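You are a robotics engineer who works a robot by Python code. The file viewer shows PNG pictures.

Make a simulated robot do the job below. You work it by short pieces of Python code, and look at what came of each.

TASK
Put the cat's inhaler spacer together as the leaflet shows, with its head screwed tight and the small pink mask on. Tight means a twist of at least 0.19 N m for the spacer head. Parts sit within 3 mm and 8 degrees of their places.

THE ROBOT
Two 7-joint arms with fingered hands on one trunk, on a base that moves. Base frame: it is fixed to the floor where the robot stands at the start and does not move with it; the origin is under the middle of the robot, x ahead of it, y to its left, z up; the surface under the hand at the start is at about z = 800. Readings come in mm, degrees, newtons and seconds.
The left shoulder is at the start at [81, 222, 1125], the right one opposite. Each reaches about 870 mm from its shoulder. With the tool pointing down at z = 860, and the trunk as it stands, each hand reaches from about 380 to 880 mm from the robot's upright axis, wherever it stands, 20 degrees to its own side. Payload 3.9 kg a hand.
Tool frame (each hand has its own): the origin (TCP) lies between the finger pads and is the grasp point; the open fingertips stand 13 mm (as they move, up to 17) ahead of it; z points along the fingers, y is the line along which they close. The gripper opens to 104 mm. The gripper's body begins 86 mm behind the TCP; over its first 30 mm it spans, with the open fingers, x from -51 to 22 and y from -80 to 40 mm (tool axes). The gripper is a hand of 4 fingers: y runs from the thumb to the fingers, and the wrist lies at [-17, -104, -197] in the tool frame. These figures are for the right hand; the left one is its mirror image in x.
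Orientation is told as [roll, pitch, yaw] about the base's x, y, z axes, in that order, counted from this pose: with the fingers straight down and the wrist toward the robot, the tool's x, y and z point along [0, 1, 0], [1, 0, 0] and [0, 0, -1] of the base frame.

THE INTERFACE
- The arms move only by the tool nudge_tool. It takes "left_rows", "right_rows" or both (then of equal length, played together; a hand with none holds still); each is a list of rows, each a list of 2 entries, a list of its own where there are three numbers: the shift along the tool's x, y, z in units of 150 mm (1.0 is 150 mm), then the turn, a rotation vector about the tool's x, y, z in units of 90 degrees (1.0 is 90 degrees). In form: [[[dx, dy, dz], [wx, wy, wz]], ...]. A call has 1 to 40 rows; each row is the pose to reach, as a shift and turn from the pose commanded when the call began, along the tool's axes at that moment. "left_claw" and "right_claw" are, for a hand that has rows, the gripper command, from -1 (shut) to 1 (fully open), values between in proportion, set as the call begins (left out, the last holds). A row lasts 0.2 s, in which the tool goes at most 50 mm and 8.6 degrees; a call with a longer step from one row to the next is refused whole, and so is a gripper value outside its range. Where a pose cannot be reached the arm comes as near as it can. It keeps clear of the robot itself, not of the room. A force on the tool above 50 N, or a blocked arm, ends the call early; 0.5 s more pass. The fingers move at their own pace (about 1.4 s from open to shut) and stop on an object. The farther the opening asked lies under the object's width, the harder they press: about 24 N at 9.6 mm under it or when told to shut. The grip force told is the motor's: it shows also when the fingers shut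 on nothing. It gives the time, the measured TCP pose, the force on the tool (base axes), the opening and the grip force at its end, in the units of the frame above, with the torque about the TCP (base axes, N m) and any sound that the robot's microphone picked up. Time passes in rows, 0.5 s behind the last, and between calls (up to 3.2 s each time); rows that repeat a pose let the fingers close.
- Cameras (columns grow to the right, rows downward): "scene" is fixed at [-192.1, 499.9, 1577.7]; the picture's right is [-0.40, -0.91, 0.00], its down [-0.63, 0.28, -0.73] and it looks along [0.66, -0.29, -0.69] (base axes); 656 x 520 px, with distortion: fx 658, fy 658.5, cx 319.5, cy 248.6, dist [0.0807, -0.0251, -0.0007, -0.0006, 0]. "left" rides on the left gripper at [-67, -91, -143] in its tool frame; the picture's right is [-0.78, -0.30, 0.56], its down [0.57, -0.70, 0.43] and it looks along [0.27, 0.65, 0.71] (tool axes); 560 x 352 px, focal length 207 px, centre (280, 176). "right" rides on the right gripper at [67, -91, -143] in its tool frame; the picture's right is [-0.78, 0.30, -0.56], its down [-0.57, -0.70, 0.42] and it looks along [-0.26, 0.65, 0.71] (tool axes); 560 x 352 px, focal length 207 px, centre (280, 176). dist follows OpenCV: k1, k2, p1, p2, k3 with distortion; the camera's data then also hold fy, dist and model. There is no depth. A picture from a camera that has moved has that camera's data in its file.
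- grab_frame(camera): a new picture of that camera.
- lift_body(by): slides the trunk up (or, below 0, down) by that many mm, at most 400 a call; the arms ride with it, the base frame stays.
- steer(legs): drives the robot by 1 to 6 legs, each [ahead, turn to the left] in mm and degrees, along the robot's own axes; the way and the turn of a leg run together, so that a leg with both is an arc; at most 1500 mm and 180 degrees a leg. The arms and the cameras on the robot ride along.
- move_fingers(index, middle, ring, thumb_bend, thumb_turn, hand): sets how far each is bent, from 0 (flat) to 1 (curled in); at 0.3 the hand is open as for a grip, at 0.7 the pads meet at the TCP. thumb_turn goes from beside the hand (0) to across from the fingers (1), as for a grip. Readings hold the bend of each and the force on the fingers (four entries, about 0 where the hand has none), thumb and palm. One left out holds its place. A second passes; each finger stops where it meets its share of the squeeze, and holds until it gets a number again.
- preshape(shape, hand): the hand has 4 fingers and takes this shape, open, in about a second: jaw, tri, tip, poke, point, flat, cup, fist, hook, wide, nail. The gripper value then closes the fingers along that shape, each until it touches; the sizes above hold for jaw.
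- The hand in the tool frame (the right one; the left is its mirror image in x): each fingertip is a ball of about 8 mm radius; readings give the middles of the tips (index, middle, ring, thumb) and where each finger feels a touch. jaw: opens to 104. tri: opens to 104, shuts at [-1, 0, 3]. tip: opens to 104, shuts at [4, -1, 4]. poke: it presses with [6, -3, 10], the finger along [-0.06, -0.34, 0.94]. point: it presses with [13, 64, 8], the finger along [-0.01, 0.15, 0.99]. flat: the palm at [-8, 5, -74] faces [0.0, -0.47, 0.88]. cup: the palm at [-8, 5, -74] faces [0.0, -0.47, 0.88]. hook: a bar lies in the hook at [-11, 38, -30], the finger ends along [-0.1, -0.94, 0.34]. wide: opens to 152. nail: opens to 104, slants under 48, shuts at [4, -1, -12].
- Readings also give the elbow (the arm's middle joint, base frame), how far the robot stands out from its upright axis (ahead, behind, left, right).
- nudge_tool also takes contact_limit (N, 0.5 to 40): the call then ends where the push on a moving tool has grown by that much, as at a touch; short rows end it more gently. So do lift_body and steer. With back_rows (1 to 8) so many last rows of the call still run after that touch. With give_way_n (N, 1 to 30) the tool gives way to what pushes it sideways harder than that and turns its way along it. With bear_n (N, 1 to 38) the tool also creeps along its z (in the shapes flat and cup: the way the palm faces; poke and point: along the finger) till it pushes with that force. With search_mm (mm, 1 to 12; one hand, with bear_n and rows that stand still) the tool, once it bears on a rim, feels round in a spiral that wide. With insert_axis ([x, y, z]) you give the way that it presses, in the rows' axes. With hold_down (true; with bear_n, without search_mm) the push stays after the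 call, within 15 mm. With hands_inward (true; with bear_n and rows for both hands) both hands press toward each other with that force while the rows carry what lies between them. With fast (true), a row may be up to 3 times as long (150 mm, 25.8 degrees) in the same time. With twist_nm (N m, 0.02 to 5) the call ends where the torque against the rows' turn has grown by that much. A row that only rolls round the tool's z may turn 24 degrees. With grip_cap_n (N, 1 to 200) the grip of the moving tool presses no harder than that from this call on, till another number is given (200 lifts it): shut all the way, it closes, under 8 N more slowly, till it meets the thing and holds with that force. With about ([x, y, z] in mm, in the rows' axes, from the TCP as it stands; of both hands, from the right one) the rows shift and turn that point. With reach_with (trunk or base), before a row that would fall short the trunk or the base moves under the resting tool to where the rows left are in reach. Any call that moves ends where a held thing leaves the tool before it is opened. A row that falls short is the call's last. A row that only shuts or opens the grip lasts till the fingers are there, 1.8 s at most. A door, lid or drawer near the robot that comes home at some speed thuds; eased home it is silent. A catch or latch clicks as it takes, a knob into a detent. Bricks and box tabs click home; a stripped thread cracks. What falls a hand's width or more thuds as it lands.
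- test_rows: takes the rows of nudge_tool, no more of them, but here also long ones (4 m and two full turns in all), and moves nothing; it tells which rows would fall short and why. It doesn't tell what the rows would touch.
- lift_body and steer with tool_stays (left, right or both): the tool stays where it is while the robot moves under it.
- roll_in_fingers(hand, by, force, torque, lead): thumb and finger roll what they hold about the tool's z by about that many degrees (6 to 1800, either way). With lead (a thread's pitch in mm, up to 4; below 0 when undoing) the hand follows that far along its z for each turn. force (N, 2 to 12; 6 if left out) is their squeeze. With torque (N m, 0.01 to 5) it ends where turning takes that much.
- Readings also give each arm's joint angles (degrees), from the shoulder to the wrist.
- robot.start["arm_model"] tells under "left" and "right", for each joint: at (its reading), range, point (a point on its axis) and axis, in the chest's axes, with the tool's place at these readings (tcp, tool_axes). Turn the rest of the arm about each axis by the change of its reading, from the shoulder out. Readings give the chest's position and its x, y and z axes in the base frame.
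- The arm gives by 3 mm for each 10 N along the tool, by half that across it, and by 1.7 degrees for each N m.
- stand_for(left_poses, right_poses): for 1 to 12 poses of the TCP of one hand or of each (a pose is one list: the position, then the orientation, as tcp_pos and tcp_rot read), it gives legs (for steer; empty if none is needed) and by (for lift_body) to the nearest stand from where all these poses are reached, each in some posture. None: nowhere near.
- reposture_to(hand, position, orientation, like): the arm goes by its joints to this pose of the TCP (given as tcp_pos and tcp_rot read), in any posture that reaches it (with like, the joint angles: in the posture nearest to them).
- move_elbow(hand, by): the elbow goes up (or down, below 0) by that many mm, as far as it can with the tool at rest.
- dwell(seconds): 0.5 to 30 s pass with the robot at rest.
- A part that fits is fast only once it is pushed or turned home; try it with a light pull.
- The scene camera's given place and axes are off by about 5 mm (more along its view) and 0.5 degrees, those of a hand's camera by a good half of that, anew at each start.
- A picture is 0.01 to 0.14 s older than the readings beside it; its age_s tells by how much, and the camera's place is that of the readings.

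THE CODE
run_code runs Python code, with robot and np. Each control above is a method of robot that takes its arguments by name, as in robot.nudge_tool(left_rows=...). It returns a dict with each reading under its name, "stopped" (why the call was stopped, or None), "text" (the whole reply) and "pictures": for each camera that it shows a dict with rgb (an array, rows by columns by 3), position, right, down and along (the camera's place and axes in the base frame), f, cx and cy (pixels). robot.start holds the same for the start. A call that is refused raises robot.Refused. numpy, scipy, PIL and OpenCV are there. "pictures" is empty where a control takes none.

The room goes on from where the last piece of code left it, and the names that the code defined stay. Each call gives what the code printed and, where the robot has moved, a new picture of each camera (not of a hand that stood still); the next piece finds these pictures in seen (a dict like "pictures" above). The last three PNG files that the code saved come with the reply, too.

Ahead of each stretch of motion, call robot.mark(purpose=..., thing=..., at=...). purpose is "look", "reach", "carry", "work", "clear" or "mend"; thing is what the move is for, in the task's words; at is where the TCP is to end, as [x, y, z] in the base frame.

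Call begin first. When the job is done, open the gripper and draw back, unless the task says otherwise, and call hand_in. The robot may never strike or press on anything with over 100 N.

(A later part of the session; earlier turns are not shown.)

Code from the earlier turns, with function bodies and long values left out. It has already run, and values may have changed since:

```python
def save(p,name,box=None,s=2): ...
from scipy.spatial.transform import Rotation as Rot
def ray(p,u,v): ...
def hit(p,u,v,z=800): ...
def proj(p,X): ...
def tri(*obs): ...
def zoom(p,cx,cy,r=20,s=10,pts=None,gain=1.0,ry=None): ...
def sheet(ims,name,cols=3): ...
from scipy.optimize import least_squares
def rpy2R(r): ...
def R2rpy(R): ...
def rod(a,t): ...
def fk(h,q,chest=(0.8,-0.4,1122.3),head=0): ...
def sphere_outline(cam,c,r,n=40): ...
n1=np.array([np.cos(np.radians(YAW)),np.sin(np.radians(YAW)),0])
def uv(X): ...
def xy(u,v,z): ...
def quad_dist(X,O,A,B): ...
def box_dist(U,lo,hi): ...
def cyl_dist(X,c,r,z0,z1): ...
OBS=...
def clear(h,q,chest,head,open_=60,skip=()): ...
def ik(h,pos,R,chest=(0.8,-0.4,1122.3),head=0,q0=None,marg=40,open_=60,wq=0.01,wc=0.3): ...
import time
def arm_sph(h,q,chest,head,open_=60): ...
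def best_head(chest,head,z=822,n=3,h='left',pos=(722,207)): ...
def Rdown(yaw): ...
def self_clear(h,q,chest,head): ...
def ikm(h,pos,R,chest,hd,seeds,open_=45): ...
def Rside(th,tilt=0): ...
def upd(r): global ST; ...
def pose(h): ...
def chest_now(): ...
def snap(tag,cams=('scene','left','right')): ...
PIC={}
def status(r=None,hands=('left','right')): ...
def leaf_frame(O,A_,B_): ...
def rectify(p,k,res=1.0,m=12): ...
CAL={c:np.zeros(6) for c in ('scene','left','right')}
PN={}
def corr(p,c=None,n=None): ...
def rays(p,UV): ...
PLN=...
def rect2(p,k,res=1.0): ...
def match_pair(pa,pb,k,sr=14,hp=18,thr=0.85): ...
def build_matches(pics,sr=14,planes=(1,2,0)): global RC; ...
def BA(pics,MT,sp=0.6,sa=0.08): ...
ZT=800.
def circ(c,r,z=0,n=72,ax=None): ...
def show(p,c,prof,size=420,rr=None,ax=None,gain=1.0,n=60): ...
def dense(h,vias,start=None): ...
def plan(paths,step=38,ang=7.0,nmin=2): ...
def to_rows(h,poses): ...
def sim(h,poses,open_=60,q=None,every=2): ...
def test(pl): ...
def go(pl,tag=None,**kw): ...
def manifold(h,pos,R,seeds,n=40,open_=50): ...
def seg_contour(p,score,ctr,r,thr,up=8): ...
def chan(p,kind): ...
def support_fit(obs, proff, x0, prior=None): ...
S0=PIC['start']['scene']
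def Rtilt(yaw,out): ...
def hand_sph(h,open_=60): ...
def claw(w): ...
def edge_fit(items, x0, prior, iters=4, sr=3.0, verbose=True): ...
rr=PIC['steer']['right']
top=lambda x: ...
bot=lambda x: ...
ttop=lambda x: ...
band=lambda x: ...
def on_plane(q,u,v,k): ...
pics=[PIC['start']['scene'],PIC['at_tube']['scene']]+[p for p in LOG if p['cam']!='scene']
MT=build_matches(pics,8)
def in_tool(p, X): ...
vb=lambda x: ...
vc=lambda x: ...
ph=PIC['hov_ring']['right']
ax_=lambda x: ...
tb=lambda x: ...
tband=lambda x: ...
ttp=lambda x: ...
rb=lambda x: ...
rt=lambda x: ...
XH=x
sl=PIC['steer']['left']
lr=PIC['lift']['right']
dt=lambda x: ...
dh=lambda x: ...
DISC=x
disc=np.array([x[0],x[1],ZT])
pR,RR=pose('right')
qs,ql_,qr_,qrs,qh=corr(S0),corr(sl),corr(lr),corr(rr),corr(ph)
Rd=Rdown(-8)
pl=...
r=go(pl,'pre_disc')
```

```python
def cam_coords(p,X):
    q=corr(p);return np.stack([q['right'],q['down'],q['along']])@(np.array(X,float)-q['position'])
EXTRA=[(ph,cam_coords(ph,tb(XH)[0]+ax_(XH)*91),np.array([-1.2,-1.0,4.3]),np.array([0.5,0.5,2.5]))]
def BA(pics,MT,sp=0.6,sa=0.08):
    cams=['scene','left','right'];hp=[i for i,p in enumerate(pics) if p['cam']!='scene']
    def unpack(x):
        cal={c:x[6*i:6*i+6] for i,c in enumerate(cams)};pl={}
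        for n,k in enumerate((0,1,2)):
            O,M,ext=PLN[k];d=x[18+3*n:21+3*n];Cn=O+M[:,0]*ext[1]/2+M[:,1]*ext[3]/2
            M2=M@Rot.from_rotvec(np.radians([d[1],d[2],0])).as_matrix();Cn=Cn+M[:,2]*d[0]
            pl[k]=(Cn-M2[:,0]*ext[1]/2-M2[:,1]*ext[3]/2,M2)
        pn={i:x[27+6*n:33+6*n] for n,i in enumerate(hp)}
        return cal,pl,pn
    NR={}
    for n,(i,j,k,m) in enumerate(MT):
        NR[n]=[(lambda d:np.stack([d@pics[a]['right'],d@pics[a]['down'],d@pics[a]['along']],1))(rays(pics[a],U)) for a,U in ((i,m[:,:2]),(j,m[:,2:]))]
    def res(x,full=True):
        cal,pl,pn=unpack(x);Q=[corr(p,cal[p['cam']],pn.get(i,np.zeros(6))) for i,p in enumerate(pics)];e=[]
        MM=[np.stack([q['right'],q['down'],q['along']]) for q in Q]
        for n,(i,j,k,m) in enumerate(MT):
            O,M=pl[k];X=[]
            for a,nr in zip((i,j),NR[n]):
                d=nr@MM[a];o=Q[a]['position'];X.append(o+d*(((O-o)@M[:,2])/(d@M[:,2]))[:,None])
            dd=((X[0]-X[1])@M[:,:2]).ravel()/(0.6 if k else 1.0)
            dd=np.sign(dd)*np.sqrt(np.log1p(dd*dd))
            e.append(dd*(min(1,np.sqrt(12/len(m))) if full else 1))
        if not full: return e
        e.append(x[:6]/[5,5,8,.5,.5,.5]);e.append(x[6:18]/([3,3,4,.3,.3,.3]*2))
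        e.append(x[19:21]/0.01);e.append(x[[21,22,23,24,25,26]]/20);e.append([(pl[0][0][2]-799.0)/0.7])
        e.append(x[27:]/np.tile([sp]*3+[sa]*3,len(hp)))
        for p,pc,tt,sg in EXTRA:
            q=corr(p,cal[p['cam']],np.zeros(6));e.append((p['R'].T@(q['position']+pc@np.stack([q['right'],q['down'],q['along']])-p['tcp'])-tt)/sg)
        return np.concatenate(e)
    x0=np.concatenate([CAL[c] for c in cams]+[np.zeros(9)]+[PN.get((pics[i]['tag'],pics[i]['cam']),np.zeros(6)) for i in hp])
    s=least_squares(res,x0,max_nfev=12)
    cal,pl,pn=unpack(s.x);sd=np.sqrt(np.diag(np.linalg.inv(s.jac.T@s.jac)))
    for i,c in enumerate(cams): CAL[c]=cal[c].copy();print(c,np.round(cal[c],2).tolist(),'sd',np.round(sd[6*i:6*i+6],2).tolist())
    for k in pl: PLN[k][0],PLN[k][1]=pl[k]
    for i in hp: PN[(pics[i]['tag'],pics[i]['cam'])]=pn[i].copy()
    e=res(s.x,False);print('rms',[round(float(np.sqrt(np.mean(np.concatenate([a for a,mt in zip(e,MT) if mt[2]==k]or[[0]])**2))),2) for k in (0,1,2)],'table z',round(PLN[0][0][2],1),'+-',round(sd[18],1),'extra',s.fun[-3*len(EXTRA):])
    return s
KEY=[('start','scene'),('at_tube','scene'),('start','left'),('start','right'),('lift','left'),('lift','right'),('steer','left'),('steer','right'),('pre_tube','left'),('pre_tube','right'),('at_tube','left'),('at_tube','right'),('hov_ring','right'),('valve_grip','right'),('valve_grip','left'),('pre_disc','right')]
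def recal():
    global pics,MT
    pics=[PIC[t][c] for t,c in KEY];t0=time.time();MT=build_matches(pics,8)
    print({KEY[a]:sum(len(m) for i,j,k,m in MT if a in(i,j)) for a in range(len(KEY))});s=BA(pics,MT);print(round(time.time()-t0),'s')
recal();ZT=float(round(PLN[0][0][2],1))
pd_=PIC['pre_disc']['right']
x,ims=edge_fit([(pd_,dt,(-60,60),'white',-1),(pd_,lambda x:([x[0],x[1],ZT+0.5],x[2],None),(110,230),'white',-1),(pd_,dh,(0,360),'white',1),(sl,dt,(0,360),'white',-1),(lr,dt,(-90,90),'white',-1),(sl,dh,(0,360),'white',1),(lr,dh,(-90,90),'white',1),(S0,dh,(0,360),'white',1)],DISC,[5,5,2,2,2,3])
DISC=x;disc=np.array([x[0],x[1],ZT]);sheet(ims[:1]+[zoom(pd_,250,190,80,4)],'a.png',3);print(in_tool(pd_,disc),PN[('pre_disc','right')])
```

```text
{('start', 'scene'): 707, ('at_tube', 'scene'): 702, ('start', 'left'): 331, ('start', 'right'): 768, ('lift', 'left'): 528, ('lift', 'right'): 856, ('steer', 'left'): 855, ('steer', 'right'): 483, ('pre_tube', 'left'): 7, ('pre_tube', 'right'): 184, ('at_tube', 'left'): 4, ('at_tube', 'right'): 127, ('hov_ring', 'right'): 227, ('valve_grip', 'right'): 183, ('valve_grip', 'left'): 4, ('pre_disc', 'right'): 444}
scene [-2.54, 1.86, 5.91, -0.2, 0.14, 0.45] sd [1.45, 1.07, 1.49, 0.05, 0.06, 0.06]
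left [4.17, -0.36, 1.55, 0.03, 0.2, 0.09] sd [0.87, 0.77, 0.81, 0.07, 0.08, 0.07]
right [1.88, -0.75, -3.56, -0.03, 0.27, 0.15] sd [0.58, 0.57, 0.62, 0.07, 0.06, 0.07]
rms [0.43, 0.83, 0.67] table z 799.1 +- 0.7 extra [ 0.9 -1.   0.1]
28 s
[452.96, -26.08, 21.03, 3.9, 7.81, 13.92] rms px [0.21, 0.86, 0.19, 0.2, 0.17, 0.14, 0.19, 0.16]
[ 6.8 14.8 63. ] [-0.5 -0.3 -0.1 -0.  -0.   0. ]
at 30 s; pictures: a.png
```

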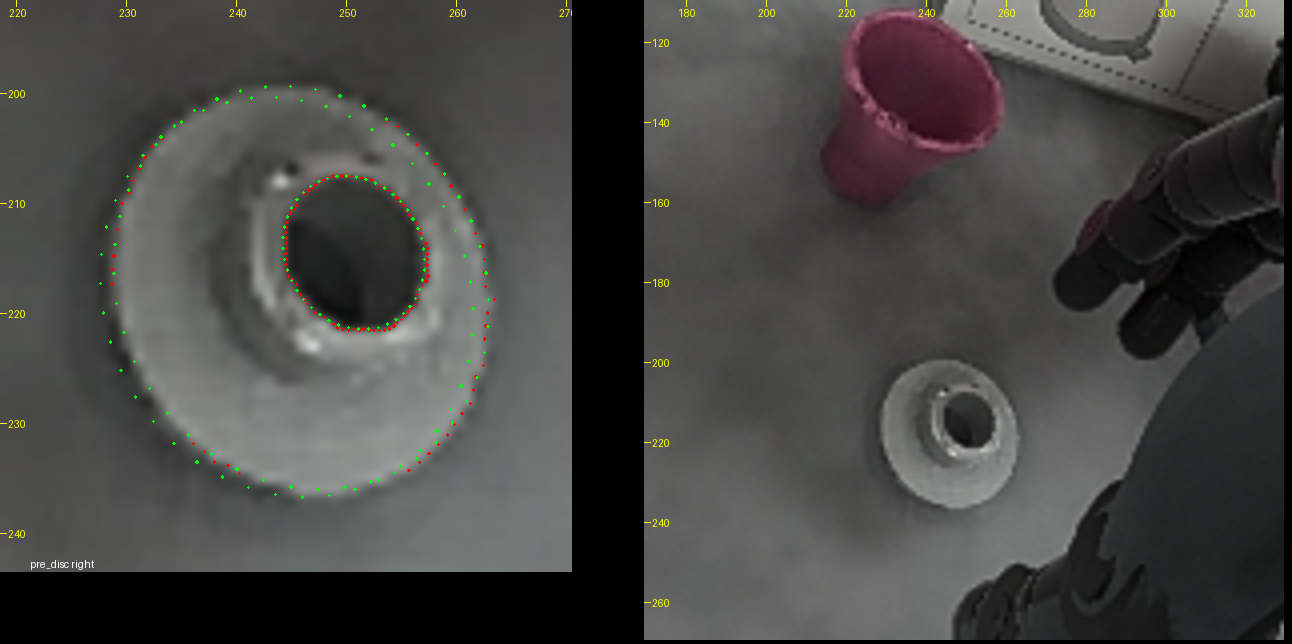

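```python
def rel_target(p,X,tool_xy,z,R):
    # TCP target that brings X (as seen in picture p) to tool_xy; expressed against that picture's pose reading
    Xs=p['tcp']+p['R']@in_tool(p,X);t=Xs-R@np.array([tool_xy[0],tool_xy[1],0.]);t[2]=z;return t
g=rel_target(pd_,disc,(-1.3,0.5),824,Rd)
pl=plan({'right':[(g+[-3,-1,18],Rd),(g,Rd)]},step=14);print(g,len(pl['right']));sim('right',pl['right'],22)
robot.mark(purpose='reach',thing='white valve disc',at=[453,-25,817])
r=go(pl,'pre_disc2',right_claw=claw(25))
p2=PIC['pre_disc2']['right']
x,ims=edge_fit([(p2,dh,(0,360),'white',1),(p2,dt,(130,260),'white',-1)],DISC,[5,5,.1,.1,.1,.1]);print(in_tool(p2,[x[0],x[1],ZT+13.9]))
sheet([zoom(p2,275,215,45,7)]+ims,'a.png')
```

```text
[452.6 -25.5 824. ] 6
0 [438.9 -30.8 860.5] [  63.   22.  -73.  108. -151.   87.  -99.] 0.0 elb [ 254. -368. 1086.] [99, 136, 404, 49, 19, 47] 121
2 [448.7 -26.8 845. ] [  62.   20.  -74.  104. -152.   85. -100.] 0.0 elb [ 255. -361. 1080.] [96, 121, 393, 33, 14, 36] 129
4 [452.5 -25.5 826.6] [  61.   19.  -76.  102. -154.   83.  -99.] 0.0 elb [ 254. -356. 1073.] [92, 108, 389, 15, 16, 24] 132
5 [452.6 -25.5 824. ] [  61.   19.  -76.  102. -154.   83.  -99.] 0.0 elb [ 253. -356. 1072.] [91, 107, 389, 12, 17, 24] 132
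stopped: None t 31.3
  * left_touch : [[-5.8, 10.9, 4.1], [6.9, 11.9, 11.8], None, [0.1, -15.0, 2.9]]
  * right joints allow a turn about the tool's z of : [130.0, -60.0]
right pos [449.8, -24.0, 824.0] rot [0.0, -0.1, -8.1] F [0.5, 0.3, -0.3] T [0.02, 0.03, 0.03] w 23.8 gf 0.1 tri
   q [64.7, 19.0, -78.9, 101.4, -151.7, 81.7, -95.9] elbow [261.2, -351.4, 1086.7] ff [0.1, 0.2, 0.1, 0.0, 0.0, 0.1] {'leaf1': 92, 'leaf2': 109, 'wall': 391, 'table': 12, 'abs': 18, 'mask': 25}
   tips [[9.2, 19.4, 4.2], [-11.5, 20.1, 4.1], [-30.3, -6.3, -54.6], [0.6, -20.5, 3.1]]
chest [  22.4   -5.3 1196.4] -21.9
[454.51, -26.32, 21.04, 3.78, 8.49, 14.2] rms px [0.53, 0.47]
[-1.6  5.  11. ]
at 31 s; pictures: scene, right, a.png
```

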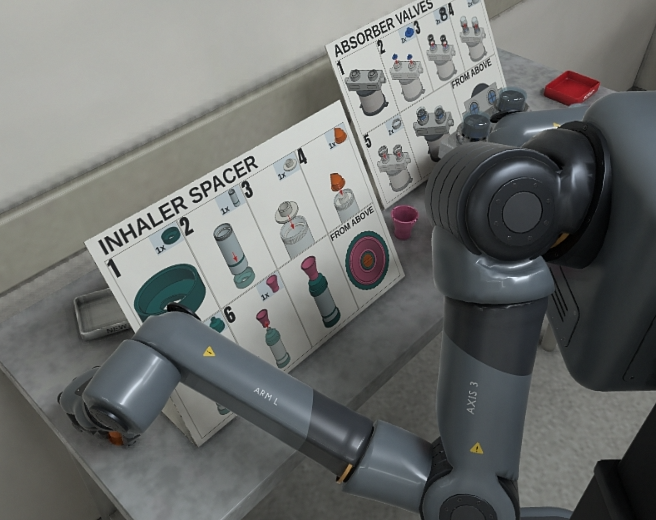

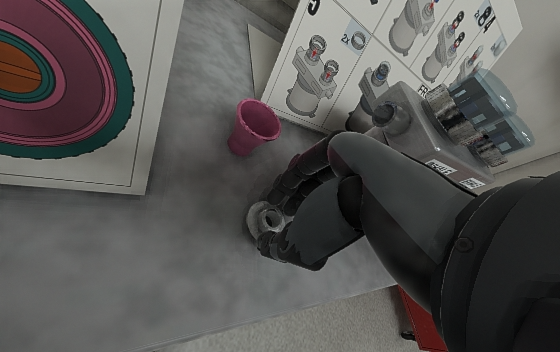

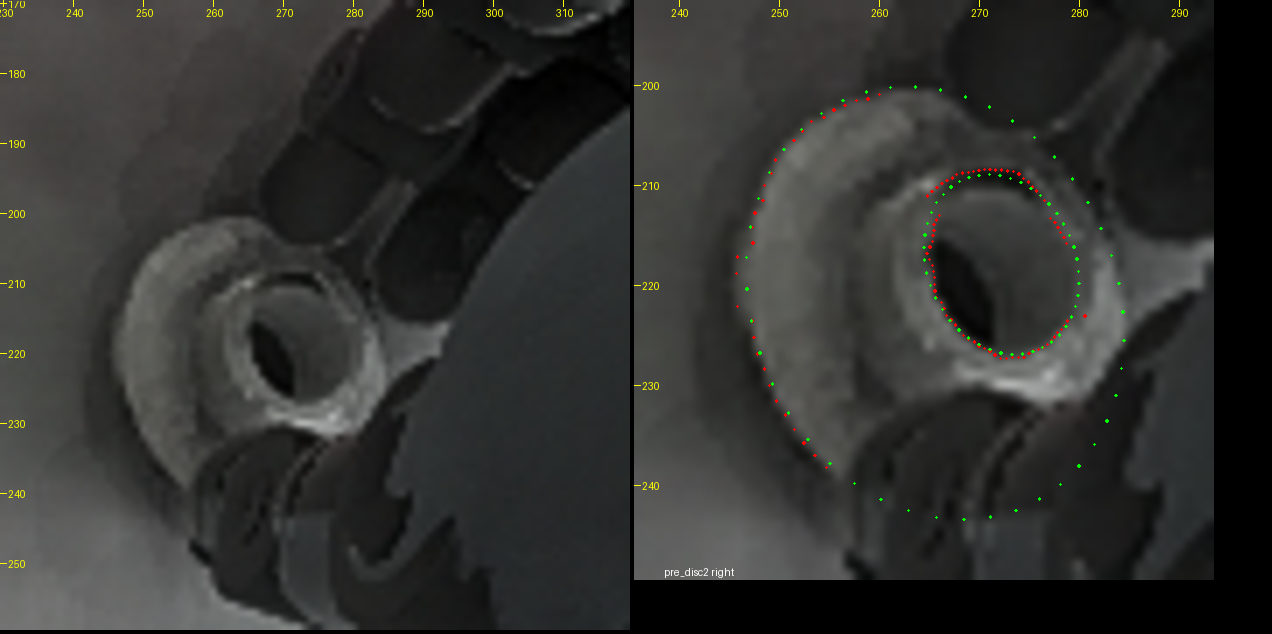

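```python
pR,RR=pose('right');d=RR@np.array([-0.3,3.8,0])
r=go({'right':[(pR+d*f+[0,0,-k],RR) for f,k in ((0.6,0.5),(1,2),(1,4),(1,5.5),(1,7),(1,8.2),(1,9.2))]},'disc_touch',contact_limit=1.5)
p2=PIC['disc_touch']['right']
sheet([zoom(p2,275,215,45,9)],'a.png')
```

```text
stopped: stopped in row 7 (right hand): the force on the tool changed by as much as was asked; the commanded pose now lies on the row's line, as far along as the tool got t 33.4
  * left_touch : [[-5.5, 9.7, 4.0], [6.9, 12.1, 12.1], None, [0.2, -14.9, 2.2]]
  * right joints allow a turn about the tool's z of : [110.0, -60.0]
  * stopped in row 7 (right hand) : the force on the tool changed by as much as was asked; the commanded pose now lies on the row's line, as far along as the tool got
right pos [454.7, -25.6, 815.6] rot [0.0, -0.1, -8.1] F [0.9, -0.3, 0.1] T [0.03, 0.01, -0.02] w 23.8 gf 0.1 tri
   q [64.5, 18.8, -79.4, 100.1, -152.0, 80.4, -96.0] elbow [259.1, -353.7, 1083.9] ff [0.0, 0.0, 0.0, 0.1, 0.0, 0.0] {'leaf1': 92, 'leaf2': 103, 'wall': 387, 'table': 5, 'abs': 20, 'mask': 23}
   tips [[9.2, 19.4, 4.2], [-10.8, 20.7, 3.7], [-30.3, -6.3, -54.6], [-0.6, -21.7, 3.9]]
chest [  22.4   -5.2 1196.2] -21.9
at 33 s; pictures: scene, right, a.png
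```

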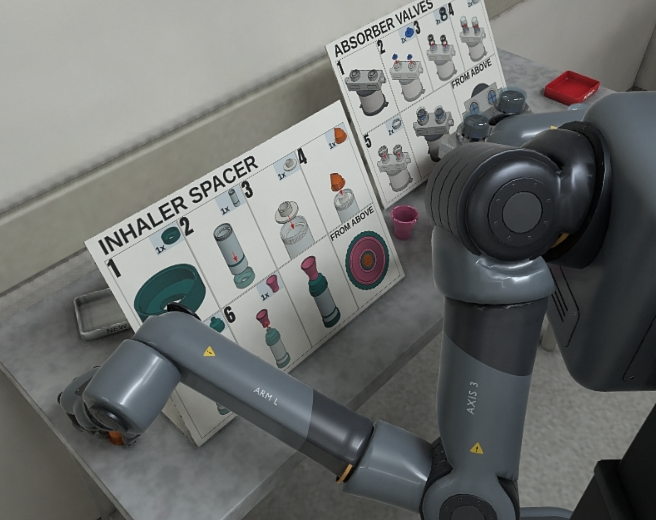

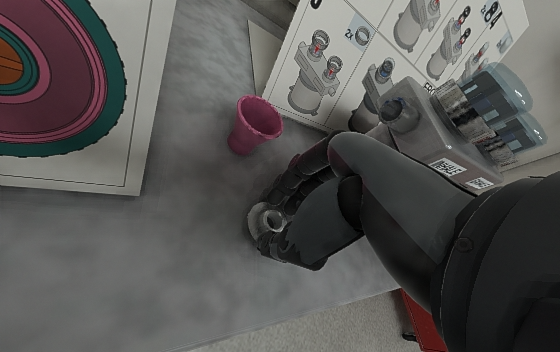

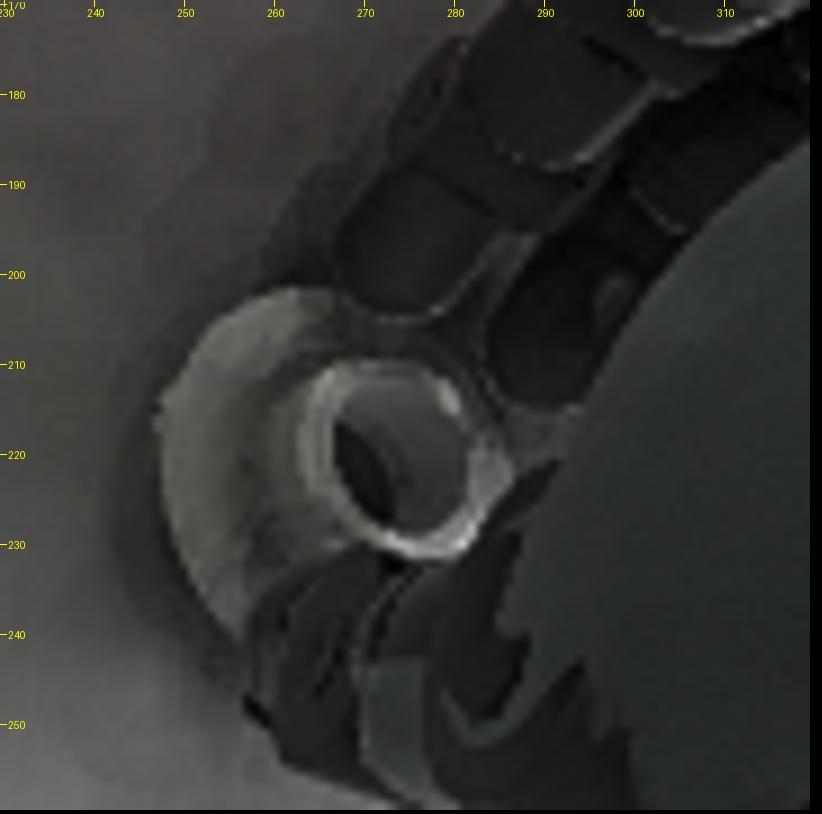

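```python
pR,RR=pose('right')
r=go({'right':[(pR+[0,0,1.0],RR)]*8},'disc_grip',right_claw=-1,grip_cap_n=8)
sheet([zoom(PIC['disc_grip']['right'],275,215,45,9)],'a.png')
```

```text
stopped: None t 35.1
  * left_mean force : [-0.15, 0.1, 0.46]
  * left_touch : [[-6.2, 9.7, 4.3], [6.8, 11.9, 11.5], None, [-0.6, -15.0, 1.7]]
  * right_mean force : [0.13, 0.05, 0.16]
  * right_touch : [[4.0, 11.6, 5.2], [-7.1, 7.4, 4.1], None, [-0.3, -8.9, 3.9]]
  * right joints allow a turn about the tool's z of : [110.0, -60.0]
right pos [454.0, -25.4, 817.8] rot [0.0, -0.1, -8.1] F [-1.0, 0.2, 0.3] T [0.01, -0.03, -0.01] w 12.0 gf 5.6 tri
   q [64.6, 18.8, -79.3, 100.1, -151.9, 80.5, -96.0] elbow [261.5, -350.7, 1085.7] ff [3.5, 2.3, 0.0, 0.0, 5.4, 0.0] {'leaf1': 93, 'leaf2': 105, 'wall': 387, 'table': 6, 'abs': 19, 'mask': 24}
   tips [[8.7, 15.9, 4.5], [-11.2, 11.5, 3.8], [-30.0, -6.1, -61.0], [-1.4, -15.8, 3.2]]
chest [  22.4   -5.1 1196.3] -21.9
at 35 s; pictures: scene, right, a.png
```

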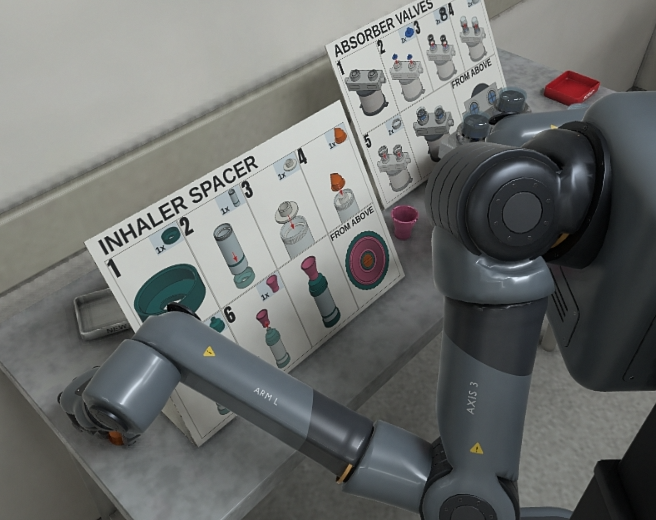

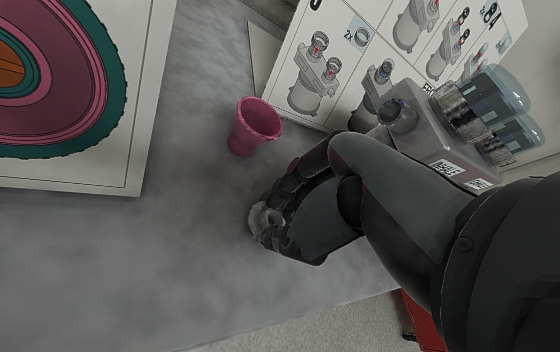

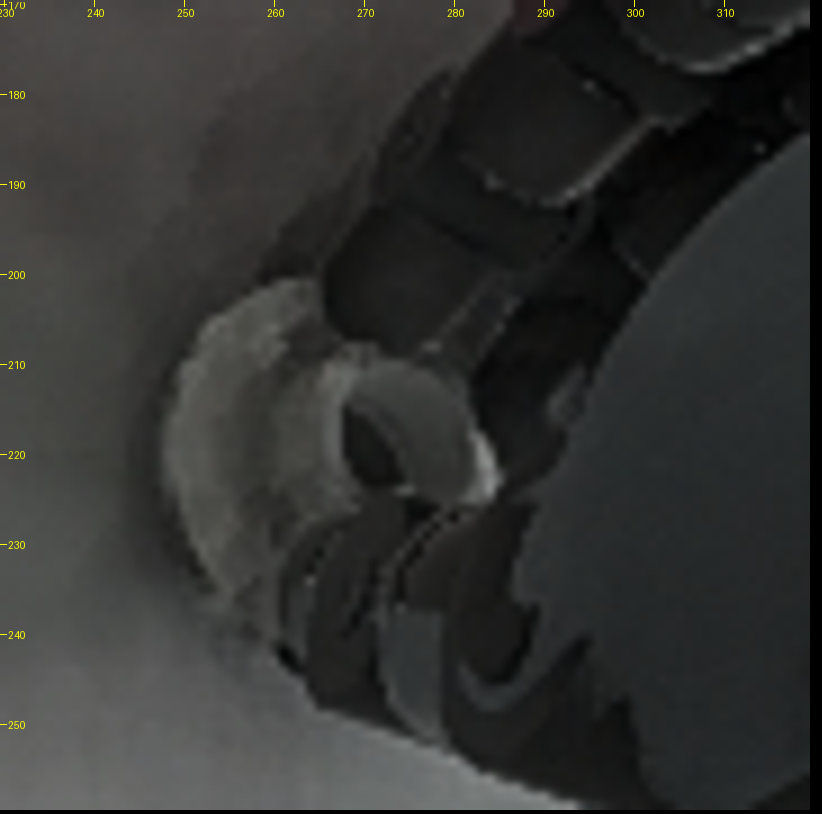

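```python
pR,RR=pose('right');pL,RL=pose('left')
robot.mark(purpose='carry',thing='white valve disc (right hand) and orange valve (left hand)',at=[569,-353,932])
ks=(3,9,17,25,30)
r=go({'right':[(pR+[0,0,k]-n1*max(0,k-9)*0.45,RR) for k in ks],'left':[(pL+[0,0,k],RL) for k in ks]},'lifted2')
sheet([zoom(PIC['lifted2']['right'],275,215,45,7),zoom(PIC['lifted2']['left'],280,215,45,7)],'a.png',2)
```

```text
stopped: None t 36.5
  * left_touch : [[-6.1, 10.7, 2.9], [6.4, 11.0, 11.8], None, [0.3, -15.4, 2.0]]
  * right_touch : [[4.0, 10.5, 5.5], [-6.9, 8.0, 3.8], None, [-0.4, -9.0, 5.6]]
  * left joints allow a turn about the tool's z of : [200.0, -230.0]
  * right joints allow a turn about the tool's z of : [320.0, -60.0]
right pos [446.5, -29.2, 848.5] rot [0.0, -0.2, -8.1] F [-0.1, 0.6, 0.2] T [-0.03, 0.02, 0.0] w 12.0 gf 5.4 tri
   q [66.7, 21.1, -77.4, 104.9, -149.1, 83.7, -95.7] elbow [265.8, -360.6, 1101.9] ff [3.4, 2.6, 0.0, 0.0, 5.1, 0.1] {'leaf1': 96, 'leaf2': 128, 'wall': 396, 'table': 37, 'abs': 13, 'mask': 43}
   tips [[8.7, 15.9, 4.5], [-11.0, 12.0, 2.7], [-29.3, -4.7, -63.8], [-1.4, -15.8, 3.2]]
left pos [340.4, 551.6, 843.5] rot [0.1, 0.2, 27.1] F [-0.3, 0.1, -0.5] T [-0.04, -0.01, 0.0] w 18.8 gf 9.6 tri
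   q [-32.1, 0.6, 67.3, 124.8, 39.3, -75.6, -11.9] elbow [36.7, 250.7, 945.9] ff [5.8, 4.9, 0.0, 0.0, 9.9, 0.1] {'leaf1': 25, 'leaf2': 512, 'wall': 277, 'table': 32, 'abs': 458, 'mask': 443}
   tips [[-8.5, 15.1, 3.8], [10.7, 14.3, 3.7], [29.6, -5.0, -64.8], [0.2, -20.3, 3.1]]
chest [  22.4   -5.1 1196.3] -21.9
at 37 s; pictures: scene, right, left, a.png
```

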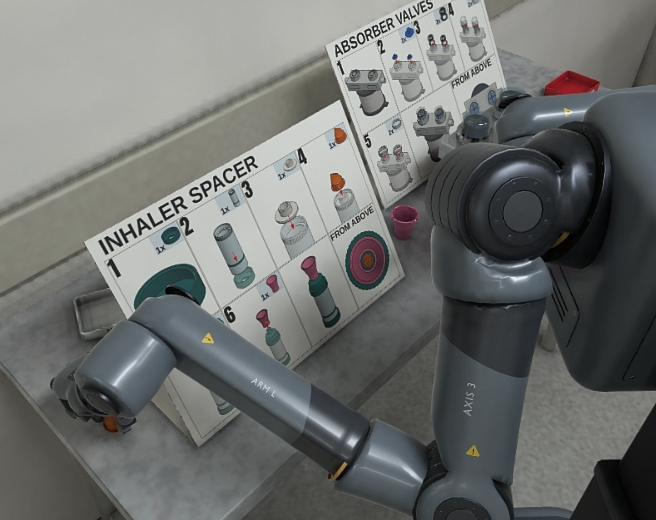

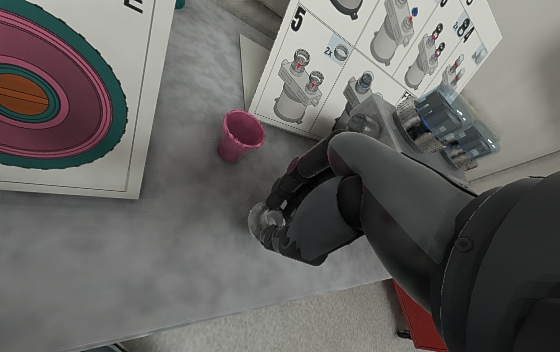

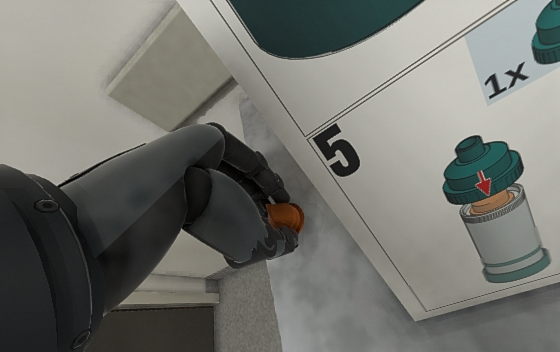

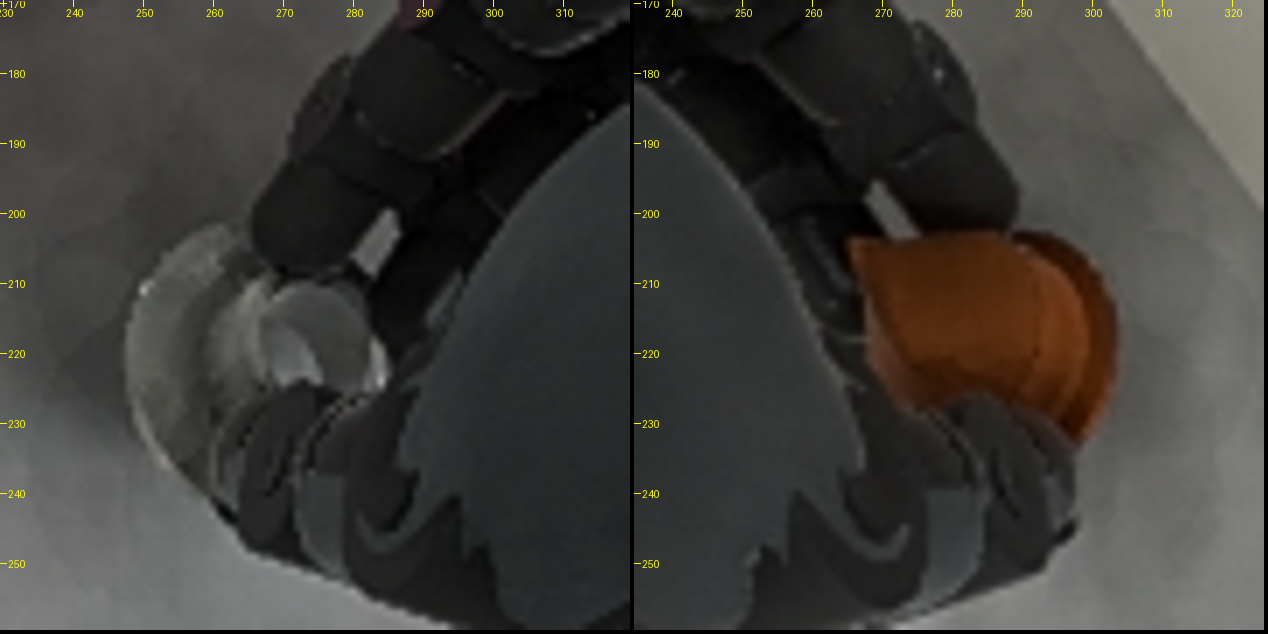

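```python
pg=PIC['valve_grip']['right']
ZTOP=ZT+4.3+114.6
a_top=lambda x:([x[0],x[1],ZT+x[2]],24.1,None);a_band=lambda x:([x[0],x[1],ZT+x[3]],24.1,None);a_rb=lambda x:([x[0],x[1],ZT],27.1,None)
x,ims=edge_fit([(pg,a_top,(-120,-50),'white',-1),(pg,a_band,(100,210),'red',2),(pg,a_rb,(80,215),'white',1)],[568,-353,118.9,32.7],[5,5,2,2])
ASM=np.array([x[0],x[1],ZT]);ims[0].save('a.png')
pR,RR=pose('right');pL,RL=pose('left');Rr=Rdown(-14)
hov=ASM-Rr@np.array([1,1.3,0]);hov[2]=ZTOP+18.2+12
pl=plan({'right':[(xy(372,-200,905),Rdown(-8)),(xy(362,-290,975),Rdown(-11)),(xy(368,-450,985),Rdown(-14)),(hov+[0,0,14],Rr),(hov,Rr)],
         'left':[([342,562,890],Rdown(18)),([368,592,980],Rtilt(14,1)),([490,575,1125],Rtilt(18,8)),([595,380,1140],Rtilt(14,10)),([645,170,1140],Rtilt(-8,8)),([640,20,1130],Rtilt(-28,4))]})
print(len(pl['right']));sim('right',pl['right'],16);ql=sim('left',pl['left'],20);test(pl)
```

```text
[569.02, -355.77, 120.51, 33.33] rms px [0.11, 0.16, 0.13]
27
0 [444.2 -29.7 852. ] [  67.   21.  -77.  106. -149.   84.  -96.] 0.0 elb [ 265. -364. 1103.] [96, 131, 398, 40, 16, 45] 125
2 [428.2 -36.2 877.9] [  68.   24.  -75.  111. -146.   88.  -95.] 0.0 elb [ 263. -376. 1114.] [106, 159, 416, 66, 27, 66] 112
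4 [419.7 -51.3 910. ] [  70.   28.  -72.  116. -143.   90.  -96.] 0.0 elb [ 258. -393. 1129.] [130, 186, 429, 98, 40, 95] 111
6 [424.5 -74.6 938.4] [  71.   33.  -68.  119. -138.   91.  -98.] 0.0 elb [ 250. -412. 1145.] [160, 203, 433, 126, 45, 123] 123
8 [ 432.8 -102.6  961.1] [  71.   38.  -65.  120. -135.   90. -101.] 0.0 elb [ 236. -433. 1158.] [192, 217, 436, 149, 41, 152] 141
10 [ 443.4 -135.1  974.9] [  71.   44.  -63.  120. -132.   88. -104.] 0.0 elb [ 218. -454. 1168.] [226, 226, 439, 163, 39, 180] 162
12 [ 455.7 -169.8  979.1] [  69.   49.  -61.  120. -130.   85. -108.] 0.0 elb [ 197. -472. 1174.] [254, 229, 441, 167, 48, 206] 185
14 [ 469.5 -204.1  982. ] [  68.   54.  -60.  118. -128.   81. -112.] 0.0 elb [ 178. -486. 1179.] [273, 230, 441, 170, 50, 234] 210
16 [ 484.7 -237.9  984. ] [  67.   58.  -59.  115. -126.   77. -117.] 0.0 elb [ 162. -496. 1183.] [294, 229, 439, 172, 44, 262] 237
18 [ 501.8 -270.8  984.9] [  66.   60.  -58.  110. -124.   74. -122.] 0.0 elb [ 151. -502. 1186.] [316, 226, 436, 173, 50, 291] 264
20 [ 521.9 -301.8  983.8] [  65.   61.  -57.  105. -122.   70. -128.] 0.0 elb [ 146. -504. 1186.] [338, 219, 428, 172, 56, 320] 265
22 [ 544.9 -330.5  978.8] [  65.   60.  -58.   98. -121.   67. -134.] 0.0 elb [ 148. -503. 1183.] [358, 207, 418, 167, 68, 344] 264
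24 [ 567.  -355.9  964.9] [  64.   58.  -58.   91. -120.   63. -139.] 0.0 elb [ 154. -499. 1176.] [375, 191, 407, 153, 77, 350] 261
26 [ 567.5 -356.4  948.2] [  63.   58.  -59.   90. -121.   61. -139.] 0.0 elb [ 155. -498. 1169.] [372, 182, 406, 136, 72, 340] 260
0 [340.5 553.1 851.4] [-33.   2.  68. 125.  41. -77. -13.] 0.0 elb [ 34. 256. 949.] [27, 518, 277, 39, 460, 445] 45
2 [344.6 569.  910.3] [-36.  12.  74. 124.  56. -84. -18.] 0.0 elb [ 33. 306. 970.] [44, 542, 269, 98, 470, 453] 91
4 [367.2 592.  978.2] [-36.  23.  79. 120.  62. -90. -14.] 0.0 elb [ 54. 357. 995.] [58, 544, 241, 166, 475, 457] 146
6 [ 404.8  589.5 1043.5] [-35.  33.  81. 119.  63. -93.  -6.] 0.0 elb [  82.  391. 1016.] [58, 542, 209, 191, 477, 458] 188
8 [ 453.4  583.  1100.9] [-32.  43.  80. 117.  62. -94.   2.] 0.0 elb [ 118.  420. 1042.] [58, 538, 169, 200, 477, 458] 229
10 [ 513.9  557.2 1130.1] [-29.  50.  74. 116.  58. -92.  11.] 0.0 elb [ 152.  433. 1059.] [97, 491, 127, 209, 475, 455] 253
12 [ 552.   492.5 1136.4] [-27.  53.  66. 123.  54. -92.  22.] 0.0 elb [ 170.  436. 1063.] [110, 426, 116, 212, 473, 453] 262
14 [ 580.2  422.4 1139.4] [-24.  57.  57. 128.  52. -92.  32.] 0.0 elb [ 191.  439. 1073.] [112, 357, 117, 222, 470, 451] 273
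16 [ 604.9  351.  1140. ] [-21.  63.  49. 131.  52. -92.  40.] 0.0 elb [ 218.  443. 1090.] [110, 282, 119, 239, 418, 406] 285
18 [ 627.8  278.9 1140. ] [-15.  70.  39. 131.  54. -89.  45.] 0.0 elb [ 251.  443. 1115.] [106, 208, 121, 264, 374, 364] 269
20 [ 642.9  205.  1140. ] [ -7.  78.  28. 130.  59. -84.  49.] 0.0 elb [ 284.  439. 1150.] [97, 140, 129, 299, 323, 329] 259
22 [ 644.9  129.4 1138.9] [  6.  87.  12. 130.  66. -77.  50.] 0.0 elb [ 316.  428. 1191.] [82, 96, 151, 327, 260, 302] 250
24 [ 642.7   54.1 1133.2] [ 30.  81. -11. 128.  66. -79.  47.] 0.0 elb [ 367.  393. 1182.] [96, 86, 177, 322, 203, 284] 249
26 [ 640.   20. 1130.] [ 38.  77. -17. 126.  66. -81.  45.] 0.0 elb [ 389.  371. 1173.] [81, 96, 192, 319, 180, 279] 251
every row is in reach
left fingertips at the last pose, as now bent (base frame): [[649.0, 6.0, 1128.0], [657.0, 23.0, 1128.0], [645.0, 51.0, 1195.0], [621.0, 30.0, 1126.0]]
right fingertips at the last pose, as now bent (base frame): [[585.0, -352.0, 943.0], [577.0, -369.0, 944.0], [556.0, -384.0, 1011.0], [552.0, -353.0, 944.0]]
at 37 s; pictures: scene, a.png
```

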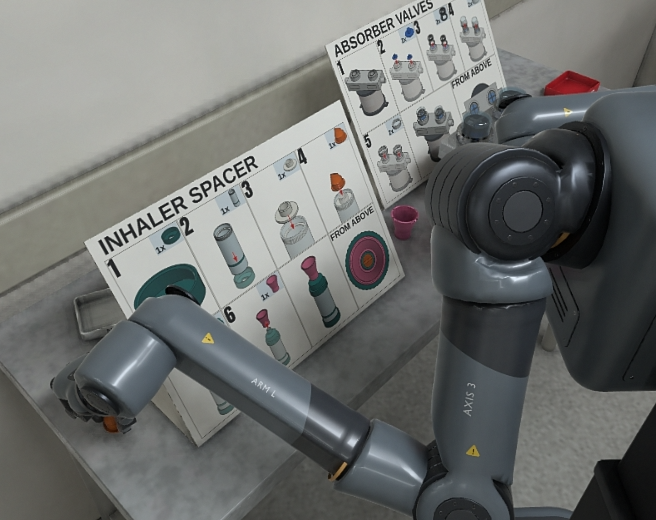

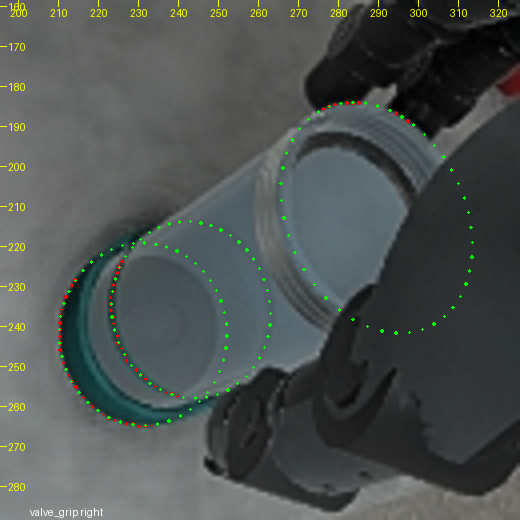

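```python
robot.mark(purpose='carry',thing='white valve disc (right hand) and orange valve (left hand)',at=[568,-356,933])
r=go(pl,'hov_disc')
p3=PIC['hov_disc']['right']
sheet([zoom(p3,250,228,55,11)],'a.png',2)
```

```text
stopped: None t 42.4
  * left_touch : [[-6.7, 11.4, 4.0], [7.0, 9.0, 4.5], None, [-0.5, -15.0, 2.4]]
  * right_touch : [[4.8, 10.7, 5.6], [-5.8, 8.1, 4.0], None, [-1.1, -9.7, 4.5]]
  * left joints allow a turn about the tool's z of : [200.0, -130.0]
  * right joints allow a turn about the tool's z of : [130.0, -20.0]
right pos [568.1, -356.0, 947.2] rot [-0.3, 0.1, -13.8] F [0.2, 0.3, -0.3] T [-0.01, -0.03, -0.02] w 12.5 gf 5.2 tri
   q [63.2, 57.2, -58.6, 89.7, -121.4, 61.5, -139.1] elbow [155.8, -496.1, 1171.1] ff [4.3, 1.6, 0.1, 0.0, 4.6, 0.1] {'leaf1': 370, 'leaf2': 182, 'wall': 405, 'table': 136, 'abs': 71, 'mask': 338}
   tips [[8.7, 15.9, 4.5], [-10.7, 12.6, 3.9], [-29.3, -4.7, -63.8], [-0.1, -15.5, 2.4]]
left pos [638.2, 18.2, 1129.8] rot [0.0, -4.2, -28.0] F [-0.2, 0.1, -0.1] T [-0.01, 0.0, -0.01] w 18.5 gf 9.5 tri
   q [40.8, 81.8, -21.9, 127.0, 68.1, -76.4, 47.4] elbow [383.0, 381.6, 1198.4] ff [6.2, 3.9, 0.0, 0.1, 8.7, 0.0] {'leaf1': 104, 'leaf2': 100, 'wall': 194, 'table': 320, 'abs': 179, 'mask': 281}
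   tips [[-8.5, 15.1, 3.8], [11.4, 12.5, 4.2], [29.6, -5.0, -64.8], [-0.9, -21.1, 3.5]]
chest [  21.7   -3.9 1197.2] -21.9
at 42 s; pictures: scene, right, left, a.png
```

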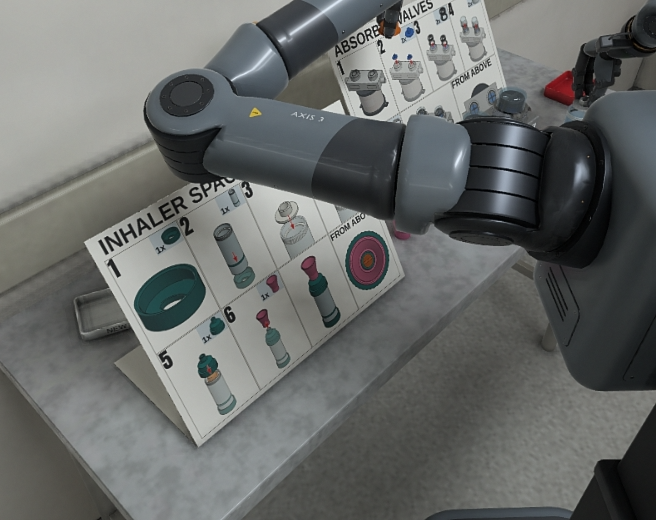

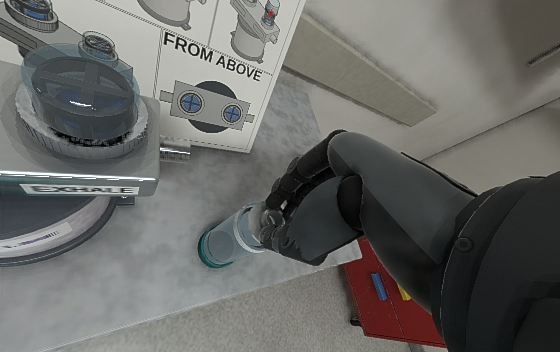

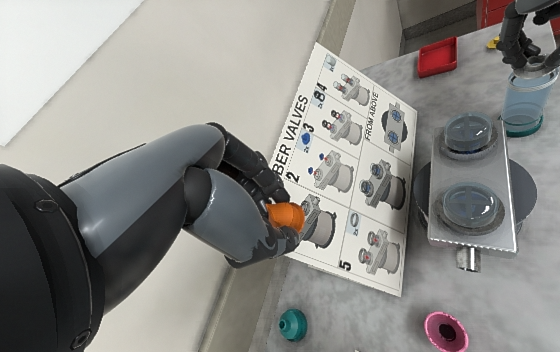

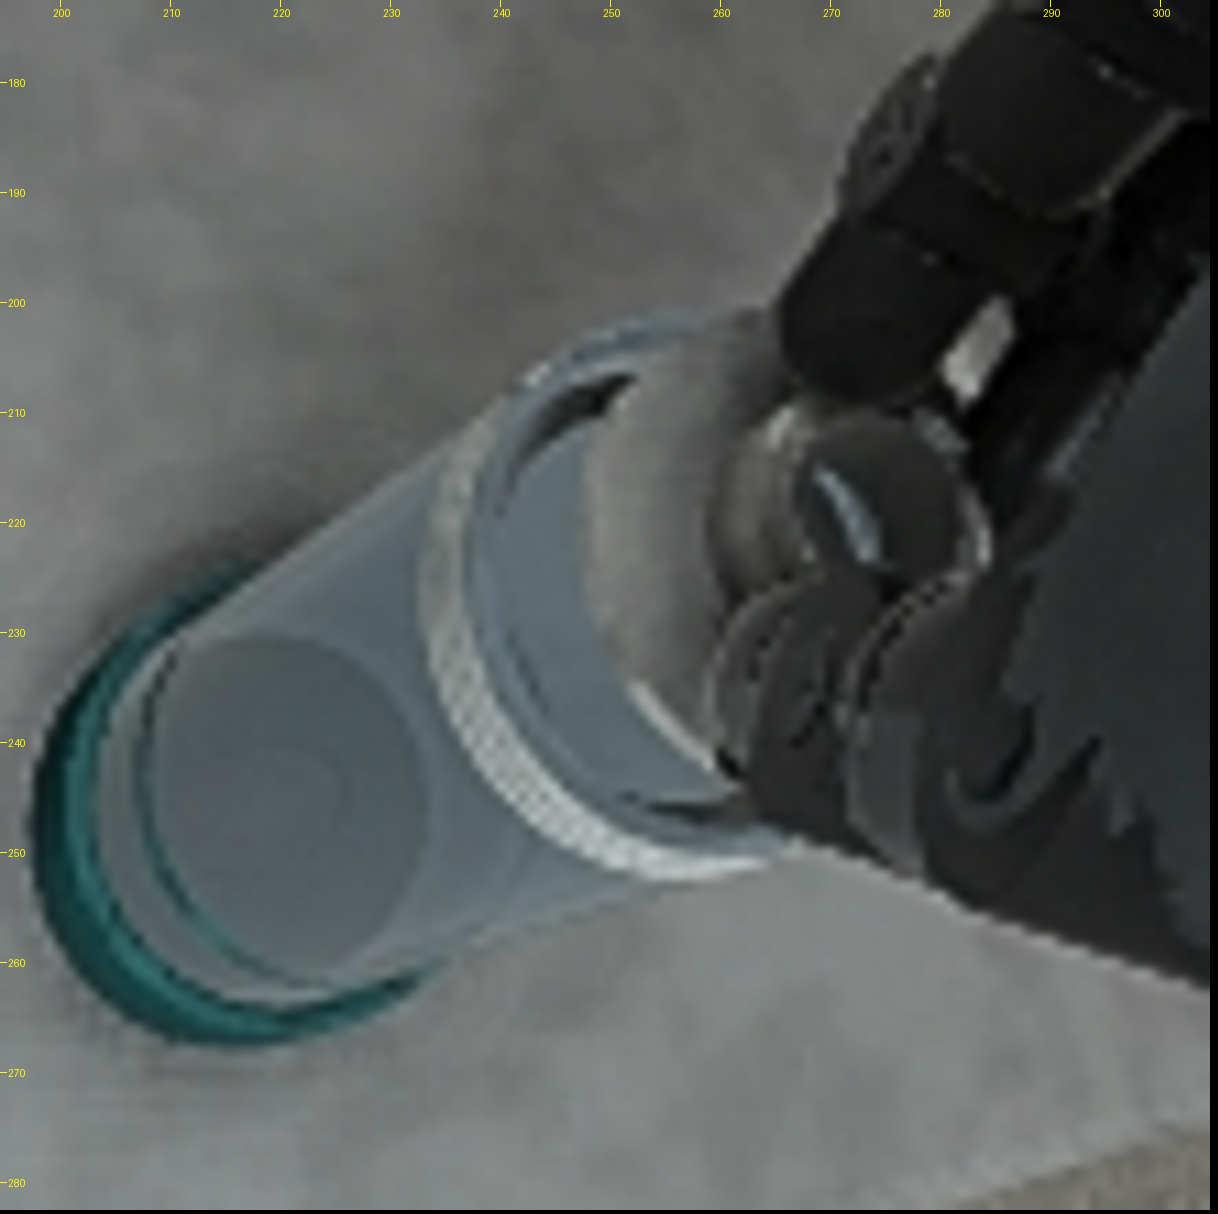

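```python
l3=PIC['hov_disc']['left']
KEY+= [('hov_disc','right'),('hov_disc','left')];recal()
x,ims=edge_fit([(p3,a_top,(-125,-85),'teal',-1),(p3,a_band,(100,200),'red',2),(p3,a_rb,(70,230),'white',1),(pg,a_top,(-120,-50),'white',-1),(pg,a_band,(100,210),'red',2),(pg,a_rb,(80,215),'white',1),(l3,a_band,(40,140),'red',2),(l3,a_rb,(40,150),'white',1)],[569,-355.8,120,33],[5,5,2,2])
ASM=np.array([x[0],x[1],ZT]);ZTOP=ZT+x[2];XA=x
tcp3,R3=p3['tcp'],p3['R']
dax=lambda x:np.array([x[3],x[4],100.])/np.linalg.norm([x[3],x[4],100.])
d_bot=lambda x:(x[:3],21.05,dax(x));d_hole=lambda x:(x[:3]+dax(x)*13.6,7.85,dax(x))
c0=tcp3+R3@np.array([1,1.3,18.2])
sheet([ims[0],ims[2],show(l3,c0,[(21,0),(21,3.3),(11,13.6),(24,ZTOP-c0[2])],620),show(p3,c0,[(21,0),(21,3.3),(7.85,13.6),(24,ZTOP-c0[2])],620)],'a.png',2)
print(c0,ASM,ZTOP)
```

```text
{('start', 'scene'): 855, ('at_tube', 'scene'): 854, ('start', 'left'): 366, ('start', 'right'): 929, ('lift', 'left'): 602, ('lift', 'right'): 1042, ('steer', 'left'): 1047, ('steer', 'right'): 591, ('pre_tube', 'left'): 7, ('pre_tube', 'right'): 230, ('at_tube', 'left'): 0, ('at_tube', 'right'): 177, ('hov_ring', 'right'): 293, ('valve_grip', 'right'): 229, ('valve_grip', 'left'): 0, ('pre_disc', 'right'): 520, ('hov_disc', 'right'): 357, ('hov_disc', 'left'): 1011}
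scene [-2.66, 1.92, 5.93, -0.21, 0.14, 0.44] sd [1.4, 1.02, 1.44, 0.04, 0.06, 0.06]
left [4.04, -0.13, 1.97, 0.0, 0.25, 0.1] sd [0.84, 0.71, 0.75, 0.07, 0.07, 0.07]
right [1.7, -0.64, -3.52, -0.03, 0.28, 0.13] sd [0.56, 0.56, 0.61, 0.07, 0.05, 0.06]
rms [0.36, 0.21, 0.22] table z 799.1 +- 0.7 extra [ 1.  -1.2  0.2]
27 s
[568.87, -355.71, 120.62, 33.29] rms px [0.17, 0.18, 0.2, 0.12, 0.16, 0.13, 0.29, 0.22]
[ 569.5 -355.4  929. ] [ 568.9 -355.7  799.1] 919.7205684718018
at 42 s; pictures: a.png
```

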